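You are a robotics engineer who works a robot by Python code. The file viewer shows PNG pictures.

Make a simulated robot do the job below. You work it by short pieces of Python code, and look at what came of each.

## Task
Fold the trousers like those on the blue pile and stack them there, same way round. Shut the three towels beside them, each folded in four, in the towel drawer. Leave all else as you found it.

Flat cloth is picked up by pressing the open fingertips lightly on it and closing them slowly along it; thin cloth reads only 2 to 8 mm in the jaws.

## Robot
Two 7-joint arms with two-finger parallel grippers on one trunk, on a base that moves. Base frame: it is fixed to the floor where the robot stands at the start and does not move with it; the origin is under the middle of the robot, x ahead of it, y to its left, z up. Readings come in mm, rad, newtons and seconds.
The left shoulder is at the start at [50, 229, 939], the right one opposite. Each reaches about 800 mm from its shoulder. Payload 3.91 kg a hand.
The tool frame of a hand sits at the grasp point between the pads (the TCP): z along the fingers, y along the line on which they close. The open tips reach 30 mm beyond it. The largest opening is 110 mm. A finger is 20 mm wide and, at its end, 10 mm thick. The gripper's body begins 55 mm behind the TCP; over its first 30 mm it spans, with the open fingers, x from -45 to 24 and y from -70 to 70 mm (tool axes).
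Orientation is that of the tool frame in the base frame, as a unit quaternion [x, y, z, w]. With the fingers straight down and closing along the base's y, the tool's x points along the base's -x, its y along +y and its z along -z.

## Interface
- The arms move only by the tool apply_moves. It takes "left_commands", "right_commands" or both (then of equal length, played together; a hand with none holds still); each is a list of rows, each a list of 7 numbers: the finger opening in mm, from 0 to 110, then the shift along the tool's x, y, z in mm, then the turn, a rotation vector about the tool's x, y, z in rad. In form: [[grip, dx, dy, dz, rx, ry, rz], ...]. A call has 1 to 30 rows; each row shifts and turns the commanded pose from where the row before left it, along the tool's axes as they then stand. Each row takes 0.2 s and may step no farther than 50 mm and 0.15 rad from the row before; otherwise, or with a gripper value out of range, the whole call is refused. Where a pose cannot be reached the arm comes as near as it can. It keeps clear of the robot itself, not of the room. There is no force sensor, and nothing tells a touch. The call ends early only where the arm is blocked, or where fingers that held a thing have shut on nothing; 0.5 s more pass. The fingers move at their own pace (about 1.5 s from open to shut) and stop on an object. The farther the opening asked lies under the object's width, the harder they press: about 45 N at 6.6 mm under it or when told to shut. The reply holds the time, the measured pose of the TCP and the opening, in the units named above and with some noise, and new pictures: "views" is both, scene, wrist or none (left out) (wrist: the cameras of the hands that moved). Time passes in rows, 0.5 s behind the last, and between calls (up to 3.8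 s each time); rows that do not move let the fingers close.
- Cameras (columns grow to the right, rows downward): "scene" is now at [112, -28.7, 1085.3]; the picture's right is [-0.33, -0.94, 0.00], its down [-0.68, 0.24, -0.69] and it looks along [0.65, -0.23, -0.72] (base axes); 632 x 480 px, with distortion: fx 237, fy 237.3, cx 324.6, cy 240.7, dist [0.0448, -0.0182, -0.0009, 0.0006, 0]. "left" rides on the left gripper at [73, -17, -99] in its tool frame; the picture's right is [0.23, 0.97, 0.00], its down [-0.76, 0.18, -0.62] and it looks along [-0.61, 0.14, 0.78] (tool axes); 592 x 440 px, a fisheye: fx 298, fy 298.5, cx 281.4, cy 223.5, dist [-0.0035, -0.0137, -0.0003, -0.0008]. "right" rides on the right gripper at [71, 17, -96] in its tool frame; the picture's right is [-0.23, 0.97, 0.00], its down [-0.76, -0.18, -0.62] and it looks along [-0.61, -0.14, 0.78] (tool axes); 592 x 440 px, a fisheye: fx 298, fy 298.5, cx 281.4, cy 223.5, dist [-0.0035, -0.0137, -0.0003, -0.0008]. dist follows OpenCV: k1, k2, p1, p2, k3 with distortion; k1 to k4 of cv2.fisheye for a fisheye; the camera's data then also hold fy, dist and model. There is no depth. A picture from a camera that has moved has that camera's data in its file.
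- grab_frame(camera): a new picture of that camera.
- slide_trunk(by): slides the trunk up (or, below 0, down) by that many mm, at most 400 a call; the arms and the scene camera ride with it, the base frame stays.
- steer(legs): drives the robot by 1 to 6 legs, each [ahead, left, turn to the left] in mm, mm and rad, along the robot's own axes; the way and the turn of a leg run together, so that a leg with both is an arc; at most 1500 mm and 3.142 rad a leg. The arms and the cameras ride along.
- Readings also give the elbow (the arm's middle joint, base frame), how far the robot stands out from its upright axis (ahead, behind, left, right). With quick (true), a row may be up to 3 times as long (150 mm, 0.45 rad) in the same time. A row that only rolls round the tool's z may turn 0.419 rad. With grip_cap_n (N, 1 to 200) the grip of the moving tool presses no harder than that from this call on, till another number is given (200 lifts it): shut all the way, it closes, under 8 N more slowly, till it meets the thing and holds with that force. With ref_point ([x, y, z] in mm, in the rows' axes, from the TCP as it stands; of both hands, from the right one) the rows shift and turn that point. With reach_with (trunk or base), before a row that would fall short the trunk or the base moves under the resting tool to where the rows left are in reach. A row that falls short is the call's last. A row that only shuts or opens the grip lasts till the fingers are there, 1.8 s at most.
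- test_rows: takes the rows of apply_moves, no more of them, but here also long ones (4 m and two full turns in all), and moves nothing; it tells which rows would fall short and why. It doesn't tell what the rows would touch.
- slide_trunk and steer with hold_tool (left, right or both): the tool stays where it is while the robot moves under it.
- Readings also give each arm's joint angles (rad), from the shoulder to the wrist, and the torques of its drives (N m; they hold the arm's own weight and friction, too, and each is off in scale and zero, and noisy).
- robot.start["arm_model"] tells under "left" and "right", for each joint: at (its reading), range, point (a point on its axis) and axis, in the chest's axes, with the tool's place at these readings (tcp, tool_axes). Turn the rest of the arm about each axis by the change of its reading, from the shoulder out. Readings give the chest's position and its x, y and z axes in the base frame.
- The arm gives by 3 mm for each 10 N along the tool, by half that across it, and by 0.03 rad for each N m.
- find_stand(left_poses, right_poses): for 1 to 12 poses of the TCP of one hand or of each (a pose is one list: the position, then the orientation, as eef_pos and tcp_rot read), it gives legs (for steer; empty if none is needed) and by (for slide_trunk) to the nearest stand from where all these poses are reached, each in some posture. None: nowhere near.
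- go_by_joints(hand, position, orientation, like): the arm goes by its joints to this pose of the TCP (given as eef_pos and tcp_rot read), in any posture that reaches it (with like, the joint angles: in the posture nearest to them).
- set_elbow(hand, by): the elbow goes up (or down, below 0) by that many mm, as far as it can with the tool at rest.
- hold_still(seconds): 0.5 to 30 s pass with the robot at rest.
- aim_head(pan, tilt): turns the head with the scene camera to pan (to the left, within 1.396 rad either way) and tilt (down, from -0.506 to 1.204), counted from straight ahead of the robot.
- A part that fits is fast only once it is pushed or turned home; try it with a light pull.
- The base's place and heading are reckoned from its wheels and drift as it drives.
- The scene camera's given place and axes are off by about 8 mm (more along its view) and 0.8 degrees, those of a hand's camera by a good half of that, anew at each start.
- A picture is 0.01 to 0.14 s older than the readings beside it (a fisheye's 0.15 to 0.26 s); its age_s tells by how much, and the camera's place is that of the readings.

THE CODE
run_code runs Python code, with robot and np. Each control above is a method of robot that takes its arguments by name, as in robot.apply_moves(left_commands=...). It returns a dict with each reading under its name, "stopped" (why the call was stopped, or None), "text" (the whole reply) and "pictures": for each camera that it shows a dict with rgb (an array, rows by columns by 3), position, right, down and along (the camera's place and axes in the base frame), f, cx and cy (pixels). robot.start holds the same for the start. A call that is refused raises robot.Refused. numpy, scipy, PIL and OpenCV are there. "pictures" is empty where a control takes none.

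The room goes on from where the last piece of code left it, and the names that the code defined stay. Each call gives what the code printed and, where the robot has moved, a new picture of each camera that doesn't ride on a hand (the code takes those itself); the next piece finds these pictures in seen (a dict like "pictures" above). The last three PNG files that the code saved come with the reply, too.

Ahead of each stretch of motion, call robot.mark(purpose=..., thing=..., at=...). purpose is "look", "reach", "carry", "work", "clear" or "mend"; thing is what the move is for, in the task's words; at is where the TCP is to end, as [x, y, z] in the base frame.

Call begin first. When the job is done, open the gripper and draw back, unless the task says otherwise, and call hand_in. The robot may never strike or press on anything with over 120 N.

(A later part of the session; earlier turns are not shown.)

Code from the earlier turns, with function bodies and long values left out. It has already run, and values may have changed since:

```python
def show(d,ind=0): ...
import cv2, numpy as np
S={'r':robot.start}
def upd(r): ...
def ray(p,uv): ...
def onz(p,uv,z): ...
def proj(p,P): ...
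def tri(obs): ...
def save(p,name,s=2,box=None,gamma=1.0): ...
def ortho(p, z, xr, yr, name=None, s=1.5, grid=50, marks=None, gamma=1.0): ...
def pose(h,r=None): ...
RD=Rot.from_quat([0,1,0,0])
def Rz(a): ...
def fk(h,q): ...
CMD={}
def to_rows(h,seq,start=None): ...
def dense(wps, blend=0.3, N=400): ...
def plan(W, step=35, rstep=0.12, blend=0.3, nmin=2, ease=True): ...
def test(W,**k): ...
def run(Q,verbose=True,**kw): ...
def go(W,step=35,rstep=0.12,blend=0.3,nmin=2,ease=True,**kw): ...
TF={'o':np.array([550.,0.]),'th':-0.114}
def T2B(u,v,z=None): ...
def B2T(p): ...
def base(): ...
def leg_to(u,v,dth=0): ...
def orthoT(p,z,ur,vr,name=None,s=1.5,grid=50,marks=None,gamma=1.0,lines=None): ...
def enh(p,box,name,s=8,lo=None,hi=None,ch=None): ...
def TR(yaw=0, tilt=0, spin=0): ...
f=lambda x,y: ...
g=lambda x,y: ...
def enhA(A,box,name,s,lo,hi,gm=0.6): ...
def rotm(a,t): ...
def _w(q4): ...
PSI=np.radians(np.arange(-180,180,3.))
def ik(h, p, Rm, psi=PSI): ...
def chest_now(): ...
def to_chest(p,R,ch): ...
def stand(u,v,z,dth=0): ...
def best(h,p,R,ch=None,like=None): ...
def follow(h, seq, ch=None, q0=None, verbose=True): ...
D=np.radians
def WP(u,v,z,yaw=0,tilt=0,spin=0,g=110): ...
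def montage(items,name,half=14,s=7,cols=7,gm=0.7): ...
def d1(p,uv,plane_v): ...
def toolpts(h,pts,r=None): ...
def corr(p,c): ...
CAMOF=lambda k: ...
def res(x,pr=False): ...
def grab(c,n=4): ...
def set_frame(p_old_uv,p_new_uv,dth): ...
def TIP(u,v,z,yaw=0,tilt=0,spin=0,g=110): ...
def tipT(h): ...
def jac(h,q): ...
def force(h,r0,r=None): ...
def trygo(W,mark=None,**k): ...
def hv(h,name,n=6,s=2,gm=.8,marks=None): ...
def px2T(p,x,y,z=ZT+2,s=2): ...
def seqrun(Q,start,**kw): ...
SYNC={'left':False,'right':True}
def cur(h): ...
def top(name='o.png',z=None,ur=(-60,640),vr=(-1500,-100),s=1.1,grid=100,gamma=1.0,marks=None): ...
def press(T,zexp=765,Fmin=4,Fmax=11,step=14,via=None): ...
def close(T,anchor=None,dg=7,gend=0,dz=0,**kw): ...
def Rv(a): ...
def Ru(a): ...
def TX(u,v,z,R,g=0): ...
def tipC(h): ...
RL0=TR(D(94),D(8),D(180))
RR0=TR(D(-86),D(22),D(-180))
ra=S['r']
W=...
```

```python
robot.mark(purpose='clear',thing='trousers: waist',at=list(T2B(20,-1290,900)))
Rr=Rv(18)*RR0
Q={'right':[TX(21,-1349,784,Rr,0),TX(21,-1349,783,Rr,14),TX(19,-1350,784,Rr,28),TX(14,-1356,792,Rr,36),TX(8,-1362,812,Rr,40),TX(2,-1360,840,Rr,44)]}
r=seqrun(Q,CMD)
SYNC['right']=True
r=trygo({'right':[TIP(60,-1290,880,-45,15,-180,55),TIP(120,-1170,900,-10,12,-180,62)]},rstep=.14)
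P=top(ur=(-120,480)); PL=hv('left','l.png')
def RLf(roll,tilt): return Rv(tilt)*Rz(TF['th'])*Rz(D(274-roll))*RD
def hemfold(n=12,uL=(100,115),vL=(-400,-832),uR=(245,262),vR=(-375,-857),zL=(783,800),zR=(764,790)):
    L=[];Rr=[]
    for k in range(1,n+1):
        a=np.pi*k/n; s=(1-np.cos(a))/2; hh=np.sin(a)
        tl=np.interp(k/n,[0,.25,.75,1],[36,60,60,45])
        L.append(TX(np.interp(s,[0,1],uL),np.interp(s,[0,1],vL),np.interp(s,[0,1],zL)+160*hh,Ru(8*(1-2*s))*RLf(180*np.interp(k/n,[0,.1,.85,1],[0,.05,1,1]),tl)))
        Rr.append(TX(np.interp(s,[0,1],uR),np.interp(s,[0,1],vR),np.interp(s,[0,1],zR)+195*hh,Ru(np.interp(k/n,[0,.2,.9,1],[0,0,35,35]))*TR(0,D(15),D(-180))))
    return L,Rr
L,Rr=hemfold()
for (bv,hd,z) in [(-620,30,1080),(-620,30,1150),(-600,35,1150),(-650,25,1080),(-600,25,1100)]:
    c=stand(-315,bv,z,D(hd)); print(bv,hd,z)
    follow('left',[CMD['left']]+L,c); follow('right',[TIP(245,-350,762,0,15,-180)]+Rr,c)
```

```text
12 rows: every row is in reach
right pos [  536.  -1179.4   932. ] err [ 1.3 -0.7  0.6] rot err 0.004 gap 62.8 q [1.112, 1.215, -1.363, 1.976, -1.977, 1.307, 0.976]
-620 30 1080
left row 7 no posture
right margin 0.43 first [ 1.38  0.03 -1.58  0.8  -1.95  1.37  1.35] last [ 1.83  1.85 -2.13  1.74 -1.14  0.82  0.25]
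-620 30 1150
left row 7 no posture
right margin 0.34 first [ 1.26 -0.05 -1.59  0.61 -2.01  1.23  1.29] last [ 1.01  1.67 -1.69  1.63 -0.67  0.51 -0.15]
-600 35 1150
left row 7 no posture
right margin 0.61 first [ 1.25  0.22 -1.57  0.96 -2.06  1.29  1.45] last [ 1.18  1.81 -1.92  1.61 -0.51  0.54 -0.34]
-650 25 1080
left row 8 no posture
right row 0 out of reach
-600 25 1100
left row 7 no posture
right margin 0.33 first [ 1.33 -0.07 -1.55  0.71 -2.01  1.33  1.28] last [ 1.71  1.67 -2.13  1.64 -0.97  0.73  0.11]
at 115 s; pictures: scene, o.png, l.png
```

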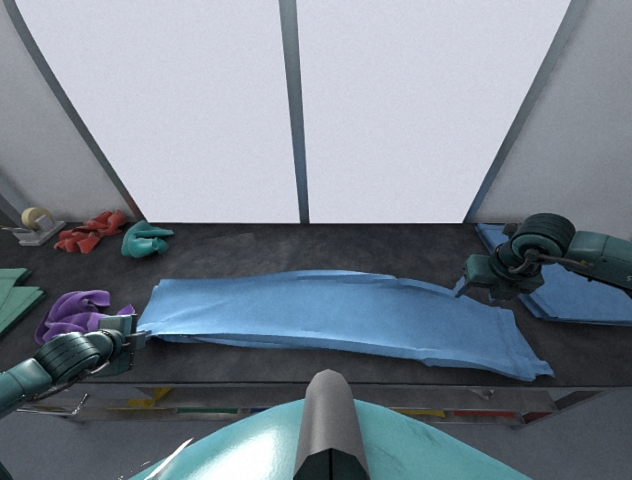

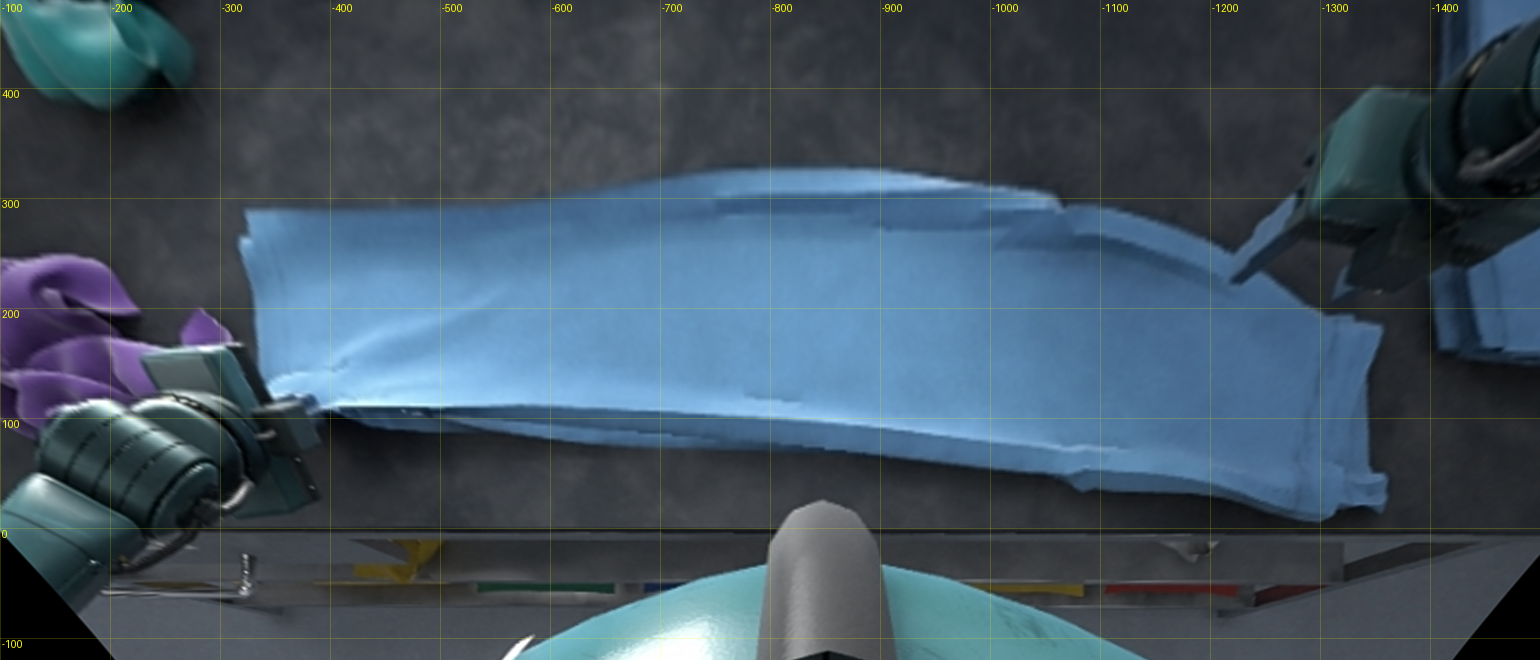

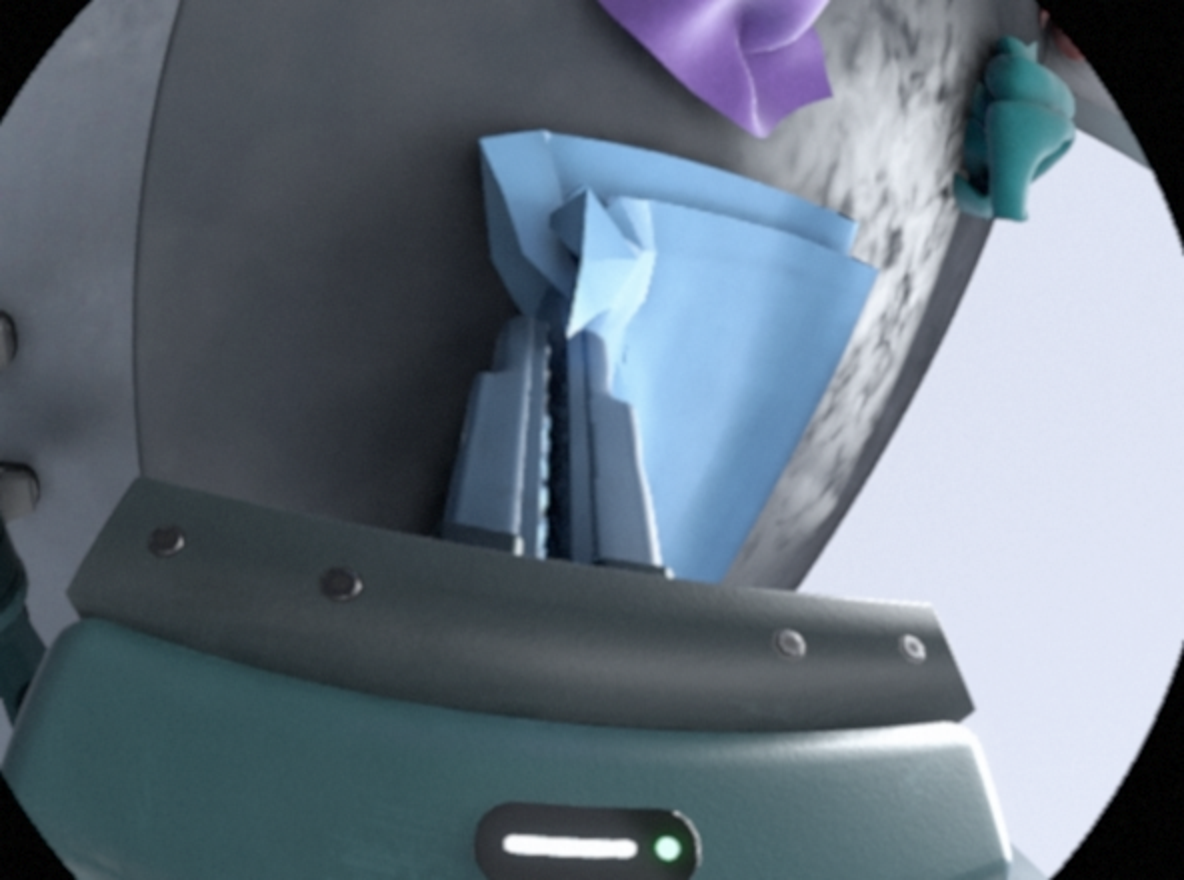

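```python
def hemfold(uL=(100,115),vL=(-400,-832),uR=(245,262),vR=(-375,-857),zL=(783,802),zR=(764,792),shift=250):
    L1=[];R1=[];L2=[];R2=[]
    mL=np.mean(vL); mR=np.mean(vR)
    def pl(s,h,roll,tl,v): return TX(np.interp(s,[0,1],uL),v,h,Ru(8*(1-roll/90)-20*roll/180)*RLf(roll,tl))
    def pr(s,h,tl,v): return TX(np.interp(s,[0,1],uR),v,h,Ru(tl)*TR(0,D(15),D(-180)))
    L1=[pl(0,835,10,45,vL[0]-15),pl(.15,895,40,52,vL[0]-52),pl(.25,925,70,55,mL+shift/2)]
    R1=[pr(0,835,0,vR[0]-18),pr(.15,910,0,vR[0]-65),pr(.25,945,5,mR+shift/2)]
    L2=[pl(.75,925,70,55,mL-shift/2),pl(.85,895,120,55,vL[1]+52),pl(1,845,165,50,vL[1]+15),pl(1,zL[1],180,45,vL[1])]
    R2=[pr(.75,945,5,mR-shift/2),pr(.85,910,18,vR[1]+65),pr(1,845,30,vR[1]+18),pr(1,zR[1],35,vR[1])]
    return L1,R1,L2,R2
L1,R1,L2,R2=hemfold()
def fine(seq,n=4):
    t,Pd,Rd,G=dense(seq,0,n); return [(Pd[i],Rd[i],G[i]) for i in range(len(t))]
def inB(seq,c1,c2):  # poses seen from stand c2, expressed as if from stand c1
    Rr_=Rz(c1[1]-c2[1]); return [(c1[0]+Rr_.apply(p-c2[0]),Rr_*R,g) for p,R,g in seq]
for (bv,hd,z) in [(-610,30,1100),(-600,30,1160),(-590,25,1120),(-570,20,1100),(-620,35,1160)]:
    c=stand(-315,bv,z,D(hd)); c2=stand(-315,bv-250,z,D(hd)); print(bv,hd,z)
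    follow('left',fine([(*CMD['left'],0)]+L1+inB(L2,c,c2)),c); follow('right',fine([TIP(245,-350,762,0,15,-180)]+R1+inB(R2,c,c2)),c)
```

```text
-610 30 1100
left margin 0.44 first [ 1.34  0.32 -1.79  1.9   0.61 -1.28 -0.18] last [ 1.44  0.03 -1.99  1.85  0.33 -0.85 -2.53]
right margin 0.46 first [ 1.33  0.06 -1.55  0.84  1.13 -1.36 -1.78] last [ 1.59  1.25 -2.04  1.89  1.34 -0.49 -1.8 ]
-600 30 1160
left margin 0.42 first [ 1.02  0.3  -1.64  1.78  0.39 -1.3  -0.33] last [ 1.24  0.01 -1.99  1.71  0.19 -0.82 -2.57]
right margin 0.44 first [ 1.23  0.04 -1.57  0.75  1.08 -1.25 -1.8 ] last [ 1.44  1.19 -2.06  1.79  1.26 -0.33 -1.77]
-590 25 1120
left margin 0.47 first [ 1.34  0.34 -1.87  1.93  0.57 -1.3  -0.04] last [ 1.35  0.06 -1.98  1.84  0.26 -0.93 -2.5 ]
right margin 0.36 first [ 1.3  -0.04 -1.57  0.74  1.12 -1.3  -1.84] last [ 1.62  1.11 -2.14  1.8   1.45 -0.4  -1.9 ]
-570 20 1100
left margin 0.50 first [ 1.44  0.36 -1.92  2.01  0.63 -1.36  0.08] last [ 1.37  0.1  -1.94  1.91  0.29 -1.04 -2.48]
right margin 0.30 first [ 1.34 -0.1  -1.58  0.74  1.15 -1.32 -1.89] last [ 1.56  1.07 -1.99  1.76  1.56 -0.5  -2.05]
-620 35 1160
left margin 0.38 first [ 0.99  0.26 -1.58  1.72  0.4  -1.25 -0.46] last [ 1.27 -0.02 -2.02  1.67  0.22 -0.73 -2.6 ]
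right margin 0.52 first [ 1.23  0.12 -1.55  0.8   1.07 -1.26 -1.75] last [ 1.24  1.3  -1.83  1.84  1.13 -0.39 -1.69]
at 115 s; pictures: none, as the robot has not moved
```

```python
c0=chest_now(); b0=B2T(c0[0])
for (bv,hd,z) in [(-610,30,1100),(-600,30,1160),(-590,25,1120),(-620,35,1100),(-620,35,1040)]:
    c=stand(-315,bv,z,D(hd)); c2=stand(-315,bv-250,z,D(hd)); print(bv,hd,z)
    pre=[]
    for t in np.linspace(0,1,5): pre+=inB([(*CMD['left'],0)],c,stand(b0[0],b0[1],b0[2]+(z-b0[2])*t,0))
    for t in np.linspace(0,1,12): pre+=inB([(*CMD['left'],0)],c,stand(-315,b0[1]+(bv-b0[1])*t,z,D(hd)*t))
    follow('left',pre,c,q0=S['r']['left_joint angles'])
    follow('left',pre+fine([(*CMD['left'],0)]+L1+inB(L2,c,c2)),c,q0=S['r']['left_joint angles'])
```

```text
-610 30 1100
left margin 0.17 first [-0.38  0.74  0.11  1.88 -2.68  0.91  1.91] last [ 1.07  0.34 -1.52  1.9  -2.66  1.42  2.74]
left margin 0.05 first [-0.38  0.74  0.11  1.88 -2.68  0.91  1.91] last [ 1.44  0.03 -1.99  1.85 -2.81  0.85  0.61]
-600 30 1160
left margin 0.12 first [-0.38  0.74  0.11  1.88 -2.68  0.91  1.91] last [ 1.07  0.3  -1.69  1.78 -2.73  1.28  2.85]
left row 37 not continuous
-590 25 1120
left margin 0.14 first [-0.38  0.74  0.11  1.88 -2.68  0.91  1.91] last [ 1.07  0.38 -1.59  1.93 -2.7   1.43  2.86]
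left row 42 not continuous
-620 35 1100
left margin 0.17 first [-0.38  0.74  0.11  1.88 -2.68  0.91  1.91] last [ 1.07  0.27 -1.51  1.83 -2.64  1.37  2.65]
left margin 0.07 first [-0.38  0.74  0.11  1.88 -2.68  0.91  1.91] last [ 1.49 -0.04 -2.03  1.79 -2.79  0.76  0.63]
-620 35 1040
left margin 0.17 first [-0.38  0.74  0.11  1.88 -2.68  0.91  1.91] last [ 0.99  0.22 -1.25  1.9  -2.64  1.58  2.48]
left margin 0.17 first [-0.38  0.74  0.11  1.88 -2.68  0.91  1.91] last [ 1.84 -0.12 -2.11  1.88 -2.68  0.67  0.89]
at 115 s; pictures: none, as the robot has not moved
```

```python
def legs_via(pts):
    b=base().copy(); out=[]
    for (u,v,hd) in pts:
        t=T2B(u,v); turn=TF['th']+D(hd)-b[2]; a=b[2]+turn/2; d=t-b[:2]
        k=1 if abs(turn)<1e-6 else (turn/2)/np.sin(turn/2)
        out.append([float(k*(d[0]*np.cos(a)+d[1]*np.sin(a))),float(k*(-d[0]*np.sin(a)+d[1]*np.cos(a))),float(turn)])
        b=np.r_[t,b[2]+turn]
    return out
def where(): 
    b=base(); return np.round(np.r_[B2T(b[:2]),np.degrees(b[2]-TF['th']),S['r']['chest position'][2]],1)
robot.mark(purpose='reach',thing='trousers: outer hem corners',at=list(T2B(245,-350,800)))
r=upd(robot.slide_trunk(by=1050-S['r']['chest position'][2],hold_tool='both')); print(r['stopped'],where(),tipC('left'),r['left_joint angles'])
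r=upd(robot.steer(legs=legs_via([(-326,-740,8),(-318,-620,35)]),hold_tool='left')); print(r['stopped'],where(),tipC('left'),r['left_joint angles'],r['left_finger_gap'])
P=top(ur=(-120,480))
```

```text
None [-3.0760e+02 -8.4260e+02  2.0000e-01  1.0509e+03] [  98.3 -396.5  785.8] [-0.794, 1.267, 0.602, 2.218, -2.318, 1.068, 2.264]
None [-323.3 -738.1    8.4 1050.1] [ 100.8 -398.9  786.9] [-1.164, 2.068, 0.773, 2.229, -2.402, 0.986, 3.011] 3.1
at 122 s; pictures: scene, o.png
```

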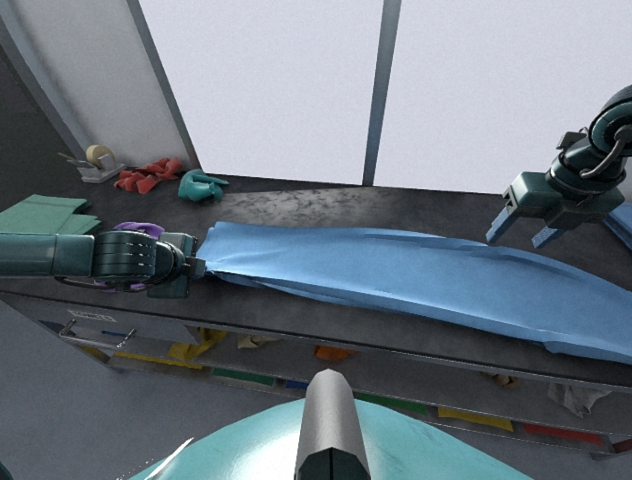

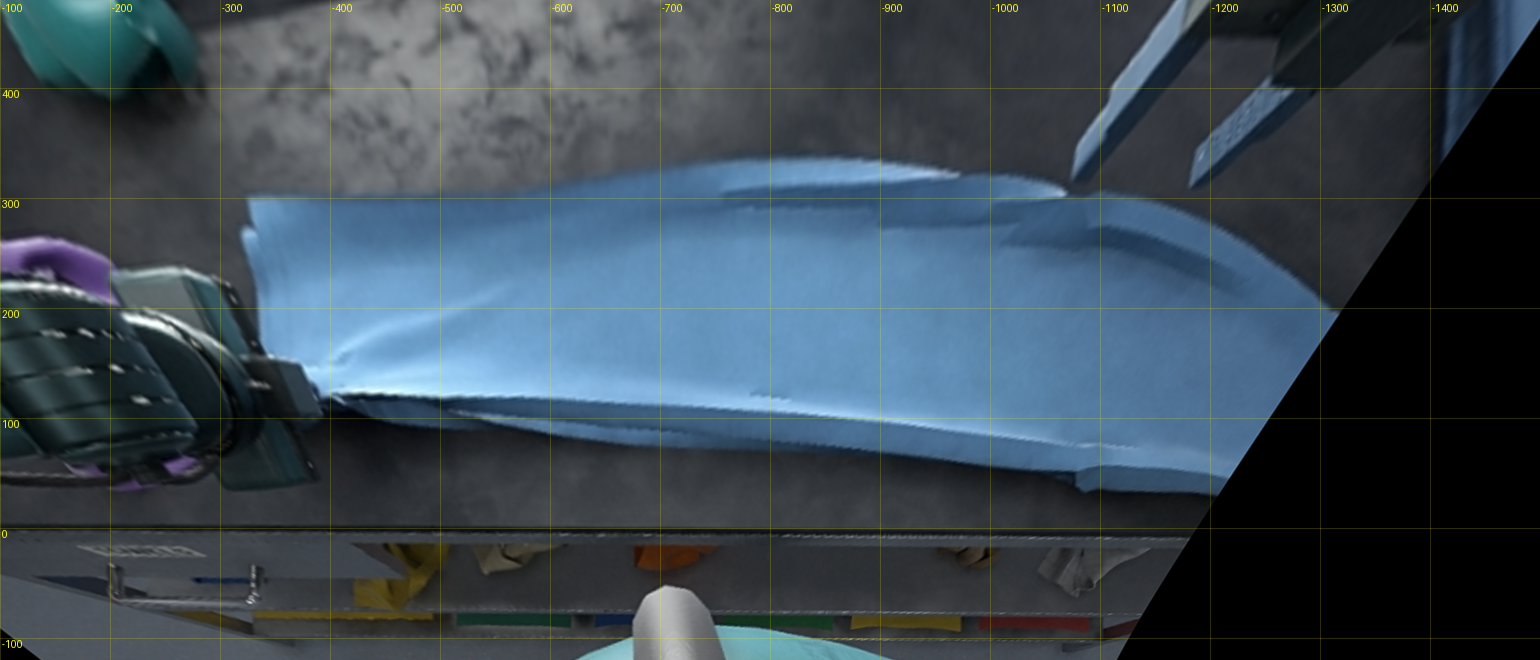

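```python
print(S['r']['text'])
o=ik('left',*to_chest(*pose('left'),chest_now())); q,m,el,d=o
k=(q[:,5]>0)&(m>0)&(el[:,1]>100)
for a,b,c_ in list(zip(q[k],m[k],el[k]))[::2]: print(np.round(a,2),round(b,2),np.round(c_))
```

```text
time: 121.5
left_eef_pos: [598.5, -412.8, 811.2]
left_tcp_rot: [0.681, 0.664, 0.242, 0.192]
left_finger_gap: 3.1
left_joint angles: [-1.164, 2.068, 0.773, 2.229, -2.402, 0.986, 3.011]
left_joint torques: [10.39, 1.98, 5.67, -0.41, -0.6, 0.45, 0.03]
left_elbow: [348.2, -195.0, 1099.8]
right_eef_pos: [583.8, -1016.7, 931.1]
right_tcp_rot: [0.991, -0.083, 0.103, 0.009]
right_finger_gap: 62.8
right_joint angles: [1.428, 1.218, -1.175, 2.007, -1.677, 1.707, 0.93]
right_joint torques: [9.55, 1.43, 5.95, -0.32, -0.11, -0.2, 0.05]
right_elbow: [329.1, -1203.1, 1039.9]
trunk travel left (down, up): [-270.0, 233.0]
robot x, y, heading: [150.2, -690.0, 0.011]
stands out: [500.0, 300.0, 560.0, 580.0]
chest position: [149.5, -691.6, 1050.1]
chest axes: [[1.0, 0.0097, 0.0001], [-0.0097, 1.0, 0.0004], [0.0, -0.0004, 1.0]]
head pan, tilt: [-0.002, 0.749]
cut short: leg 2
[ 0.2   0.43 -0.1   2.23 -2.84  1.74  1.85] 0.02 [ 125.  357. -273.]
[ 0.21  0.52 -0.16  2.23 -2.79  1.71  1.94] 0.07 [ 126.  382. -260.]
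[ 0.23  0.62 -0.22  2.23 -2.73  1.67  2.03] 0.13 [ 128.  405. -244.]
[ 0.26  0.71 -0.28  2.23 -2.68  1.63  2.12] 0.18 [ 131.  426. -226.]
[ 0.3   0.79 -0.36  2.23 -2.64  1.59  2.2 ] 0.23 [ 134.  445. -207.]
[ 0.36  0.88 -0.45  2.23 -2.59  1.54  2.28] 0.27 [ 138.  462. -185.]
[ 0.43  0.96 -0.56  2.23 -2.56  1.49  2.36] 0.31 [ 143.  477. -162.]
[ 0.53  1.03 -0.69  2.23 -2.52  1.43  2.44] 0.34 [ 149.  489. -138.]
[ 0.66  1.1  -0.86  2.23 -2.49  1.38  2.52] 0.37 [ 155.  499. -113.]
[ 0.84  1.15 -1.07  2.23 -2.46  1.32  2.6 ] 0.4 [162. 505. -87.]
[ 1.06  1.19 -1.32  2.23 -2.44  1.26  2.67] 0.33 [169. 509. -61.]
[ 1.31  1.2  -1.6   2.23 -2.42  1.19  2.75] 0.25 [177. 510. -34.]
[ 1.56  1.18 -1.88  2.23 -2.41  1.13  2.83] 0.17 [185. 509.  -8.]
[ 1.77  1.14 -2.12  2.23 -2.4   1.07  2.91] 0.09 [193. 504.  19.]
[ 1.94  1.09 -2.32  2.23 -2.4   1.    2.99] 0.01 [201. 497.  44.]
[-0.86  2.37  0.34  2.23 -2.47  0.75 -2.92] 0.09 [234. 441. 133.]
[-0.82  2.46  0.27  2.23 -2.51  0.7  -2.8 ] 0.11 [242. 421. 151.]
[-0.8   2.55  0.2   2.23 -2.57  0.64 -2.68] 0.02 [249. 400. 167.]
at 122 s; pictures: none, as the robot has not moved
```

```python
def circle(h,p,R,q0,ch=None):
    o=ik(h,*to_chest(p,R,ch or chest_now()),psi=np.radians(np.arange(-180,180,1.)))
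    if o is None: return None
    q,m,el,d=o; ok=m>0.0; q,m,el=q[ok],m[ok],el[ok]
    i=np.abs(q-q0).max(1).argmin(); seen={i}; fr=[i]
    while fr:
        j=fr.pop()
        for k in np.where(np.abs(q-q[j]).max(1)<0.12)[0]:
            if k not in seen: seen.add(k); fr.append(k)
    s=np.array(sorted(seen)); return q[s],m[s],el[s],np.abs(q[i]-q0).max()
q0=np.array(S['r']['left_joint angles'])
for tl,yw in [(50,0),(36,-20),(50,-15),(50,-30),(36,-40),(55,-40)]:
    p,R,_=TX(100,-399,790,Rz(D(yw))*Rv(tl)*RL0)
    o=circle('left',p,R,q0)
    if o: 
        q,m,el,dq=o; i=el[:,2].argmin(); j=el[:,2].argmax(); print(tl,yw,'dq %.2f'%dq,'low',np.round(el[i]),np.round(q[i],2),'high',np.round(el[j]),np.round(q[j],2))
    else: print(tl,yw,None)
```

```text
50 0 dq 1.23 low [  82.  454. -212.] [ 0.06  0.83 -0.28  2.32 -2.86  1.29  2.29] high [152. 519. -43.] [ 1.18  1.27 -1.63  2.32 -2.85  1.09  2.99]
36 -20 dq 0.38 low [162. 516.  37.] [-1.12  1.91  0.75  2.19 -2.26  0.73  2.47] high [202. 466. 131.] [-0.76  2.26  0.22  2.19 -2.5   0.45  2.98]
50 -15 dq 1.13 low [  84.  239. -309.] [ 0.05  0.01  0.32  2.27 -2.74  1.53  1.13] high [140. 526.  16.] [ 1.91  1.32 -2.42  2.27 -2.85  0.68  2.95]
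50 -30 dq 0.63 low [118. 532.  16.] [-1.11  1.75  0.63  2.17 -2.51  0.36  2.41] high [139. 522.  54.] [-0.84  1.89  0.28  2.17 -2.86  0.29  2.85]
36 -40 dq 0.89 low [144. 524.  30.] [-1.12  1.85  0.76  2.08 -1.8   0.57  1.69] high [201. 456. 148.] [-0.7   2.31  0.07  2.08 -2.11  0.07  2.31]
55 -40 dq 0.97 low [126. 528.  39.] [-0.87  1.82  0.29  2.07 -2.39  0.02  2.22] high [126. 528.  39.] [-0.87  1.82  0.29  2.07 -2.39  0.02  2.22]
at 122 s; pictures: none, as the robot has not moved
```

```python
p,R=pose('left'); w=where()
for (u,v,hd) in [(-318,-738,0),(-312,-760,4),(-312,-780,2),(-310,-800,0),(-310,-780,-6),(-310,-750,-10)]:
    qq=q0.copy()
    for t in np.linspace(0.1,1,10):
        c=stand(w[0]+(u-w[0])*t,w[1]+(v-w[1])*t,w[3],D(w[2]+(hd-w[2])*t))
        q,m,el,dq=circle('left',p,R,qq,c); qq=q[np.abs(q-qq).max(1).argmin()]
    i=el[:,2].argmin(); print(u,v,hd,np.round(qq,2),'low',np.round(el[i]),np.round(q[i],2))
```

```text
-318 -738 0 [-0.03  0.89 -0.04  2.36 -2.62  1.57  2.25] low [  72.  352. -284.] [ 0.01  0.4   0.16  2.36 -2.86  1.77  1.78]
-312 -760 4 [ 0.04  0.83 -0.06  2.3  -2.6   1.57  2.13] low [  90.  336. -289.] [ 0.07  0.34  0.16  2.3  -2.86  1.77  1.67]
-312 -780 2 [-0.1   0.96  0.06  2.3  -2.52  1.46  2.18] low [  86.  317. -296.] [ 0.06  0.27  0.32  2.3  -2.86  1.78  1.53]
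-310 -800 0 [-0.28  0.96  0.26  2.29 -2.47  1.41  2.12] low [  85.  304. -299.] [ 0.06  0.21  0.47  2.29 -2.85  1.8   1.4 ]
-310 -780 -6 [-0.42  0.79  0.46  2.39 -2.53  1.49  2.06] low [  58.  295. -303.] [-0.03  0.18  0.59  2.39 -2.85  1.82  1.41]
-310 -750 -10 [-0.48  0.73  0.5   2.47 -2.59  1.55  2.1 ] low [  28.  299. -302.] [-0.13  0.19  0.58  2.47 -2.85  1.81  1.52]
at 122 s; pictures: none, as the robot has not moved
```

```python
robot.mark(purpose='mend',thing='left elbow, to reach the stand for the hems',at=[float(x) for x in pose('left')[0]])
r=upd(robot.steer(legs=legs_via([(-318,-745,-2)]),hold_tool='left')); print(r['stopped'],where(),tipC('left'),r['left_joint angles'],r['left_elbow'],r['text'][-60:])
r=upd(robot.set_elbow(hand='left',by=-(r['left_elbow'][2]-850))); print(r['stopped'],tipC('left'),r['left_joint angles'],r['left_elbow'],r['text'][-100:])
```

```text
None [-322.5 -743.2   -2.2 1049.8] [ 101.1 -398.7  787.2] [-1.035, 1.634, 0.663, 2.374, -2.468, 1.103, 2.847] [330.0, -182.9, 1053.1] , 0.0], [-0.0001, 0.0, 1.0]]
head pan, tilt: [-0.002, 0.749]
None [ 101.1 -398.9  787.3] [-1.035, 1.634, 0.663, 2.374, -2.468, 1.105, 2.848] [330.0, -182.9, 1053.1] .9853, -0.1708, 0.0], [0.1708, 0.9853, 0.0001], [0.0, -0.0001, 1.0]]
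head pan, tilt: [-0.002, 0.749]
at 124 s; pictures: scene
```

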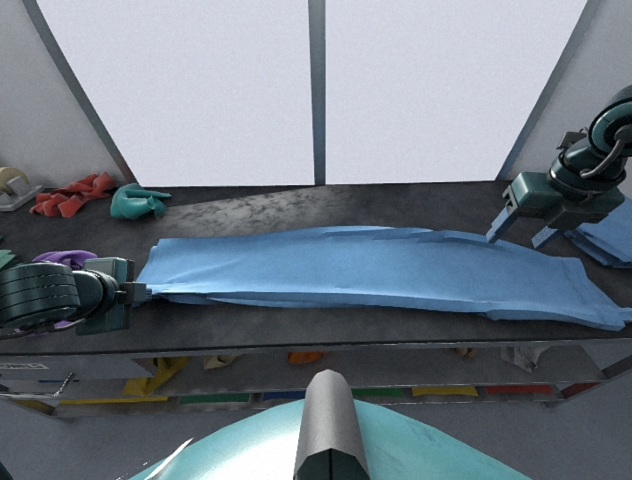

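```python
q0=np.array(S['r']['left_joint angles']); p,R=pose('left'); w=where()
def swivel_down(h,p,R,q0,c):
    o=ik(h,*to_chest(p,R,c),psi=np.radians(np.arange(-180,180,.25)))
    if o is None: return None
    q,m,el,d=o; n=len(q)//4; i=np.abs(q-q0).max(1).argmin(); k0=i%n; res=[]
    for dr in (1,-1):
        qq=q[i]; k=k0; mm=m[i]; e=el[i]
        for s_ in range(400):
            k=(k+dr)%n; cand=[k+n*b for b in range(4)]; j=cand[np.abs(q[cand]-qq).max(1).argmin()]
            if m[j]<0.02 or np.abs(q[j]-qq).max()>0.3: break
            qq=q[j]; e=el[j]
        res.append((np.round(e),np.round(qq,2)))
    return np.round(q[i],2),round(m[i],2),min(res,key=lambda x:x[0][2])
for (u,v,hd) in [(-322,-743,-2),(-312,-743,-2),(-312,-743,-6),(-312,-760,-6),(-312,-780,-4),(-312,-743,-10),(-312,-770,-10)]:
    print(u,v,hd,swivel_down('left',p,R,q0,stand(u,v,w[3],D(hd))))
for tl in (42,46,50): print(tl,swivel_down('left',*TX(100,-399,788,Rv(tl)*RL0)[:2],q0,chest_now()))
```

```text
-322 -743 -2 (array([-1.04,  1.67,  0.67,  2.36, -2.47,  1.1 ,  2.87]), np.float64(0.11), (array([ 93., 537.,   4.]), array([-1.13,  1.66,  0.76,  2.36, -2.47,  1.11,  2.86])))
-312 -743 -2 (array([-1.06,  1.62,  0.68,  2.4 , -2.48,  1.12,  2.86]), np.float64(0.1), (array([ 83., 538.,  -0.]), array([-1.11,  1.62,  0.73,  2.4 , -2.48,  1.12,  2.85])))
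-312 -743 -6 (array([-1.2 ,  1.45,  0.84,  2.44, -2.5 ,  1.16,  2.77]), np.float64(-0.05), (array([ 34., 539., -20.]), array([-1.2 ,  1.45,  0.84,  2.44, -2.5 ,  1.16,  2.77])))
-312 -760 -6 (array([-1.24,  1.39,  0.9 ,  2.42, -2.47,  1.12,  2.69]), np.float64(-0.09), (array([ 16., 537., -25.]), array([-1.24,  1.39,  0.9 ,  2.42, -2.47,  1.12,  2.69])))
-312 -780 -4 (array([-1.21,  1.4 ,  0.89,  2.36, -2.43,  1.08,  2.62]), np.float64(-0.06), (array([ 19., 537., -25.]), array([-1.21,  1.4 ,  0.89,  2.36, -2.43,  1.08,  2.62])))
-312 -743 -10 (array([-1.34,  1.31,  0.98,  2.48, -2.51,  1.16,  2.73]), np.float64(-0.19), (array([-10., 533., -26.]), array([-1.34,  1.31,  0.98,  2.48, -2.51,  1.16,  2.73])))
-312 -770 -10 (array([-1.41,  1.23,  1.07,  2.44, -2.46,  1.08,  2.62]), np.float64(-0.26), (array([-35., 527., -23.]), array([-1.41,  1.23,  1.07,  2.44, -2.46,  1.08,  2.62])))
42 (array([-1.  ,  1.58,  0.56,  2.42, -2.67,  1.08,  2.94]), np.float64(0.06), (array([ 70., 539.,  -7.]), array([-1.  ,  1.58,  0.56,  2.42, -2.67,  1.08,  2.94])))
46 (array([-0.82,  1.54,  0.34,  2.44, -2.81,  1.06,  2.99]), np.float64(0.01), (array([ 60., 539., -16.]), array([-0.82,  1.54,  0.34,  2.44, -2.81,  1.06,  2.99])))
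50 (array([-0.71,  1.46,  0.19,  2.45, -2.94,  1.06,  2.99]), np.float64(-0.08), (array([ 44., 537., -37.]), array([-0.71,  1.46,  0.19,  2.45, -2.94,  1.06,  2.99])))
at 124 s; pictures: none, as the robot has not moved
```

```python
r=upd(robot.slide_trunk(by=80,hold_tool='both')); print(r['stopped'],where(),tipC('left'),r['left_joint angles'],r['left_elbow'],r['text'][-60:])
if r['left_joint angles'][1]<1.5:
    r=upd(robot.set_elbow(hand='left',by=-(r['left_elbow'][2]-900))); print(r['stopped'],tipC('left'),r['left_joint angles'],r['left_elbow'])
```

```text
None [-322.6 -743.2   -2.2 1089.5] [ 101.1 -399.2  787.2] [-1.154, 1.717, 0.611, 2.318, -2.621, 1.016, 3.005] [351.9, -191.0, 1098.1] 9853, 0.0], [0.0, 0.0, 1.0]]
head pan, tilt: [-0.002, 0.749]
at 125 s; pictures: scene
```

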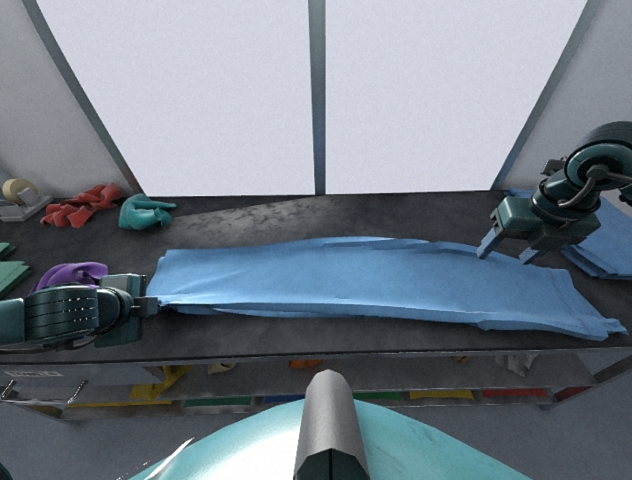

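```python
_ik=ik; BR={'s':1}
def ik(h,p,Rm,psi=PSI):
    o=_ik(h,p,Rm,psi)
    if o is None or not BR['s']: return o
    q,m,el,d=o; m=np.where((q[:,5]*BR['s']>0)&(q[:,0]>-0.3),m,-1); return q,m,el,d
def arc(u0,u1,v0,v1,z1,tf,tend,shift,hmax,spin,sg,z0=764):
    # sg: direction of the fold along v; returns rising and falling halves
    m=(v0+v1)/2; r_=abs(v1-v0)/2
    P=lambda s,v,z,tl:TX(u0+(u1-u0)*s,v,z,Ru(-sg*tl)*TR(0,D(tf),D(spin)))
    e=r_-shift/2
    A=[P(0,v0+sg*.13*e,z0+.38*hmax,0),P(.1,v0+sg*.5*e,z0+.78*hmax,0),P(.25,m-sg*shift/2,z0+hmax,5)]
    B=[P(.75,m+sg*shift/2,z0+hmax,5),P(.9,v1-sg*.5*e,z0+.8*hmax,.55*tend),P(1,v1-sg*.12*e,z0+.45*hmax,.9*tend),P(1,v1,z1,tend)]
    return A,B
for (bv,hd,z) in [(-620,35,1090),(-600,30,1090),(-600,30,1050),(-580,22,1050)]:
    c=stand(-318,bv,z,D(hd)); c2=stand(-318,bv-250,z,D(hd)); print(bv,hd,z)
    A,B=arc(112,125,-385,-845,800,20,35,250,165,180,-1); follow('left',fine([TIP(112,-355,762,0,20,180)]+A+inB(B,c,c2)),c)
    A,B=arc(248,262,-378,-852,800,10,35,250,170,-180,-1); follow('right',fine([TIP(248,-350,762,0,10,-180)]+A+inB(B,c,c2)),c)
CMD['left']=pose('left'); Rl=CMD['left'][1]
Q={'left':[TX(101,-399,783,Rl,14),TX(99,-399,784,Rl,28),TX(90,-398,792,Rl,34),TX(76,-397,812,Rl,38),TX(62,-396,836,Rl,42),TX(50,-396,862,Rl,46)]}
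print(robot.test_rows(left_commands=to_rows('left',Q['left']))['text'])
```

```text
-620 35 1090
left row 19 no posture
right margin 0.56 first [ 1.36  0.16 -1.55  0.83 -1.89  1.38  1.32] last [ 1.53  1.36 -1.9   1.89 -1.58  0.6   1.14]
-600 30 1090
left row 20 no posture
right margin 0.47 first [ 1.37  0.07 -1.56  0.78 -1.88  1.37  1.27] last [ 1.59  1.26 -1.96  1.83 -1.49  0.59  1.05]
-600 30 1050
left row 20 no posture
right margin 0.50 first [ 1.43  0.1  -1.55  0.84 -1.84  1.43  1.29] last [ 1.78  1.28 -2.06  1.87 -1.44  0.66  1.06]
-580 22 1050
left row 21 no posture
right margin 0.30 first [ 1.44 -0.1  -1.57  0.65 -1.82  1.41  1.16] last [ 1.69  1.1  -1.96  1.76 -1.35  0.68  0.96]
left hand would fall short: row 6 (row 6: joint 4 at its end (1 is at the shoulder); short by 23.0 mm and 0.0 rad; the last pose is in reach with the trunk moved by 50.0 mm; with reach_with the robot looks for a place from which the rows are in reach)
at 125 s; pictures: scene
```

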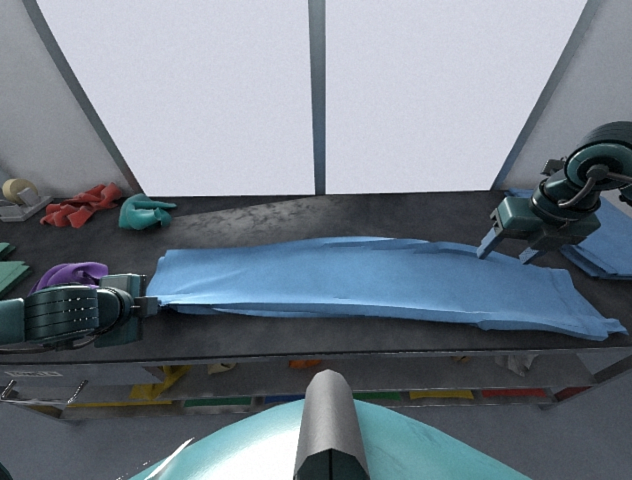

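```python
Q={'left':[TX(101,-399,783,Rl,14),TX(99,-399,784,Rl,28),TX(90,-398,793,Rl,34),TX(82,-397,813,Rv(-4)*Rl,38),TX(84,-396,836,Rv(-9)*Rl,44),TX(92,-396,860,Rv(-14)*Rl,50)]}
t=robot.test_rows(left_commands=to_rows('left',Q['left']))['text']; print(t)
if 'every row' in t:
    robot.mark(purpose='clear',thing='trousers: hems',at=[float(x) for x in Q['left'][-1][0]])
    r=seqrun(Q,CMD); print(r['left_joint angles']); SYNC['left']=True
    P=top(ur=(-60,400),vr=(-900,-150),s=2,grid=50); PL=hv('left','l.png')
for (bv,hd,z,te) in [(-600,30,1090,20),(-600,30,1090,30),(-620,35,1090,25),(-600,30,1140,25)]:
    c=stand(-318,bv,z,D(hd)); c2=stand(-318,bv-330,z,D(hd)); print(bv,hd,z,te)
    A,B=arc(112,125,-385,-845,800,20,te,330,150,180,-1); follow('left',fine([TIP(112,-355,762,0,20,180)]+A+inB(B,c,c2)),c)
    A,B=arc(248,262,-378,-852,800,10,te,330,155,-180,-1); follow('right',fine([TIP(248,-350,762,0,10,-180)]+A+inB(B,c,c2)),c)
```

```text
every row is in reach
[-0.778, 1.73, 0.623, 2.286, -1.981, 1.257, 2.616]
-600 30 1090 20
left margin 0.14 first [ 1.27  0.33 -1.56  1.61 -2.11  1.25  0.81] last [ 1.25 -0.26 -1.59  1.38 -2.36  1.72  1.02]
right margin 0.47 first [ 1.37  0.07 -1.56  0.78 -1.88  1.37  1.27] last [ 1.4   0.92 -1.61  1.7  -1.8   1.03  1.38]
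-600 30 1090 30
left row 24 no posture
right margin 0.47 first [ 1.37  0.07 -1.56  0.78 -1.88  1.37  1.27] last [ 1.23  1.01 -1.45  1.75 -1.8   0.89  1.31]
-620 35 1090 25
left row 24 no posture
right margin 0.56 first [ 1.36  0.16 -1.55  0.83 -1.89  1.38  1.32] last [ 1.41  1.05 -1.66  1.78 -1.8   0.9   1.43]
-600 30 1140 25
left row 27 no posture
right margin 0.42 first [ 1.28  0.02 -1.57  0.65 -1.91  1.28  1.22] last [ 1.27  0.94 -1.61  1.67 -1.85  0.84  1.36]
at 127 s; pictures: scene, o.png, l.png
```

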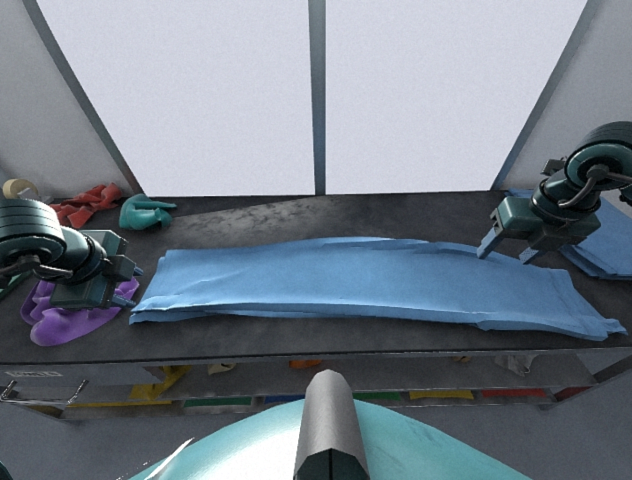

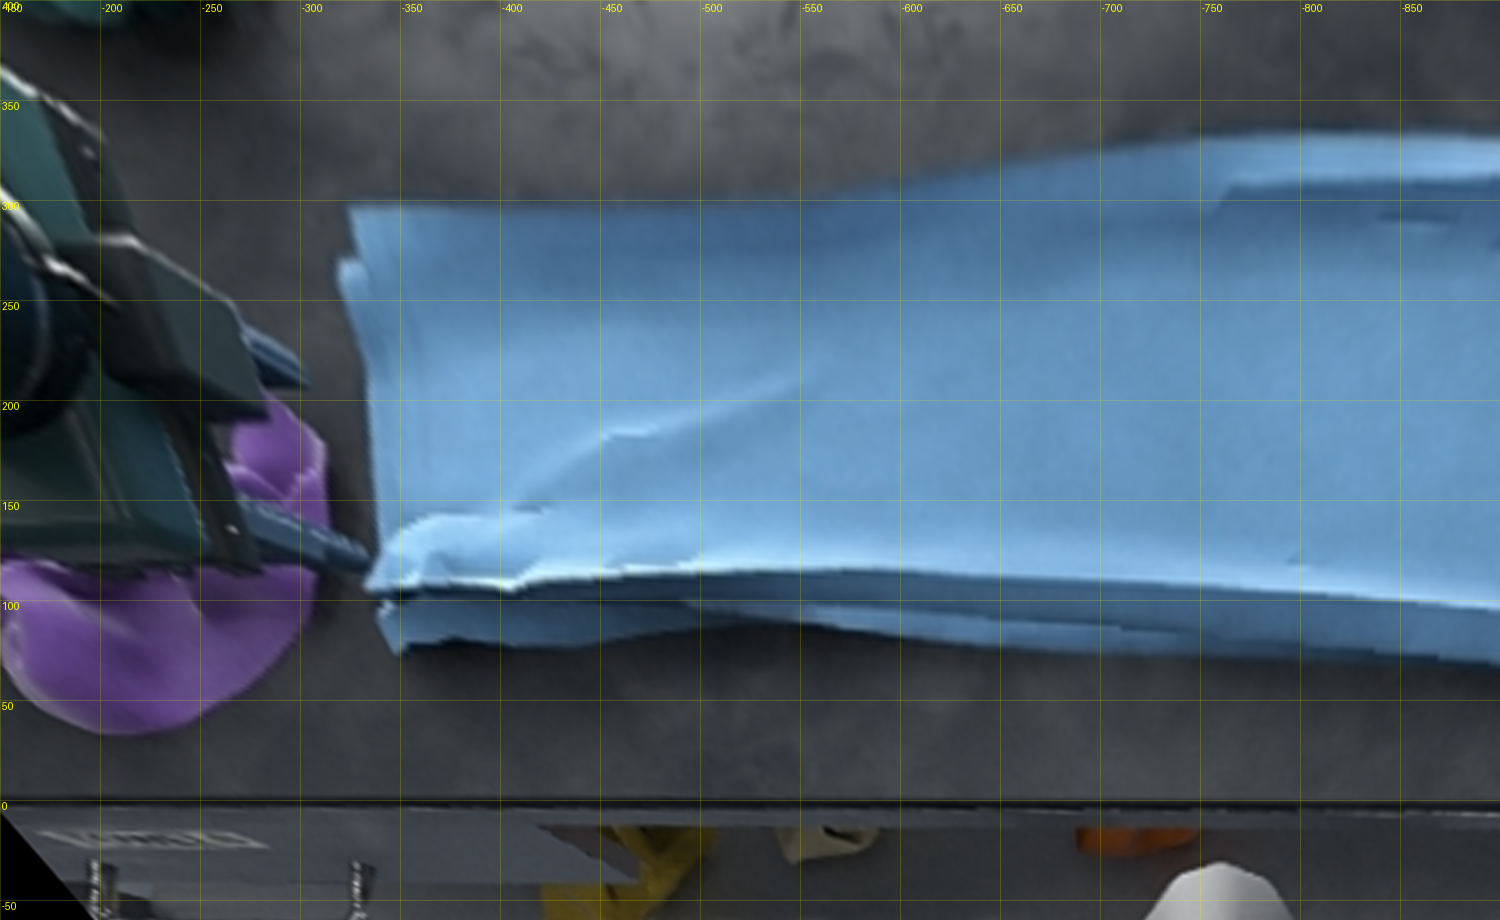

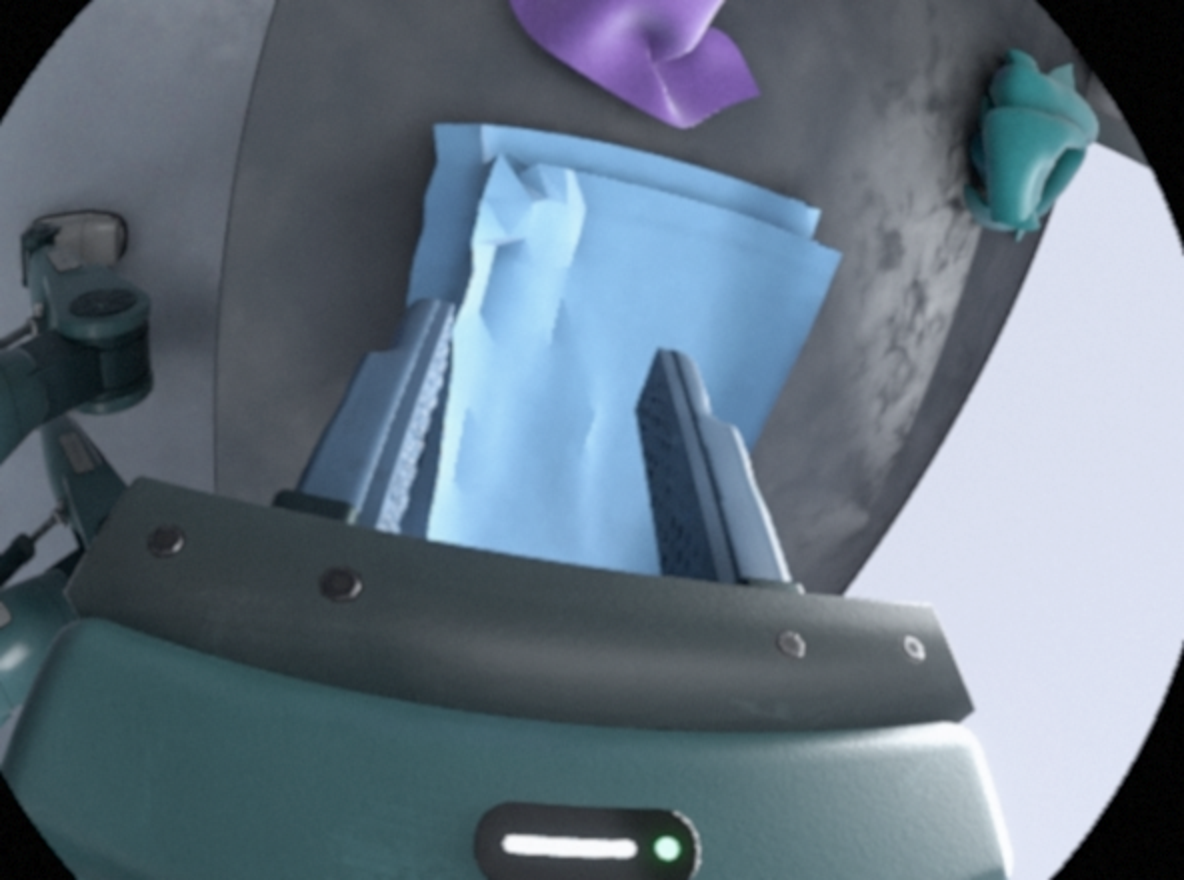

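```python
robot.mark(purpose='reach',thing='trousers: hem corners',at=list(T2B(120,-358,890)))
r=upd(robot.steer(legs=legs_via([(-330,-670,14),(-320,-600,30)]))); print(r['stopped'],where(),tipC('left'),tipC('right'))
p,R,_=TIP(105,-358,880,0,20,180)
r=upd(robot.go_by_joints(hand='left',position=[float(x) for x in p],orientation=[float(x) for x in R.as_quat()],like=[1.4,0.45,-1.5,1.7,-2.0,1.4,0.8])); print(r['stopped'],r['left_joint angles'],tipT('left'))
CMD['left']=pose('left'); CMD['right']=pose('right'); SYNC['left']=SYNC['right']=True
W={'left':[TIP(112,-358,850,0,20,180,64),TIP(120,-358,810,0,20,180,64)],'right':[TIP(252,-420,860,0,8,-180,64),TIP(252,-350,810,0,6,-180,64)]}
r=trygo(W,step=28)
PL=hv('left','l.png',marks=[(120,-326,762),(120,-390,762)]); PR=hv('right','r.png',marks=[(252,-318,762),(252,-382,762)])
```

```text
None [-317.4 -602.7   29.3 1090.7] [-150.   -90.7  860. ] [ 227.4 -676.3  902.2]
None [1.44, 0.379, -1.417, 1.733, -1.927, 1.454, 0.824] [ 104.76474957 -357.50031058  880.18714192]
14 rows: every row is in reach
left pos [ 639.3 -372.9  840.9] err [-0.4  0.  -0.7] rot err 0.004 gap 64.4 q [1.328, 0.344, -1.494, 1.642, -2.049, 1.33, 0.803]
right pos [ 779.1 -383.7  841.2] err [-0.1  0.1  0.3] rot err 0.005 gap 62.8 q [1.388, 0.021, -1.354, 0.681, -1.951, 1.518, 1.159]
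at 138 s; pictures: scene, l.png, r.png
```

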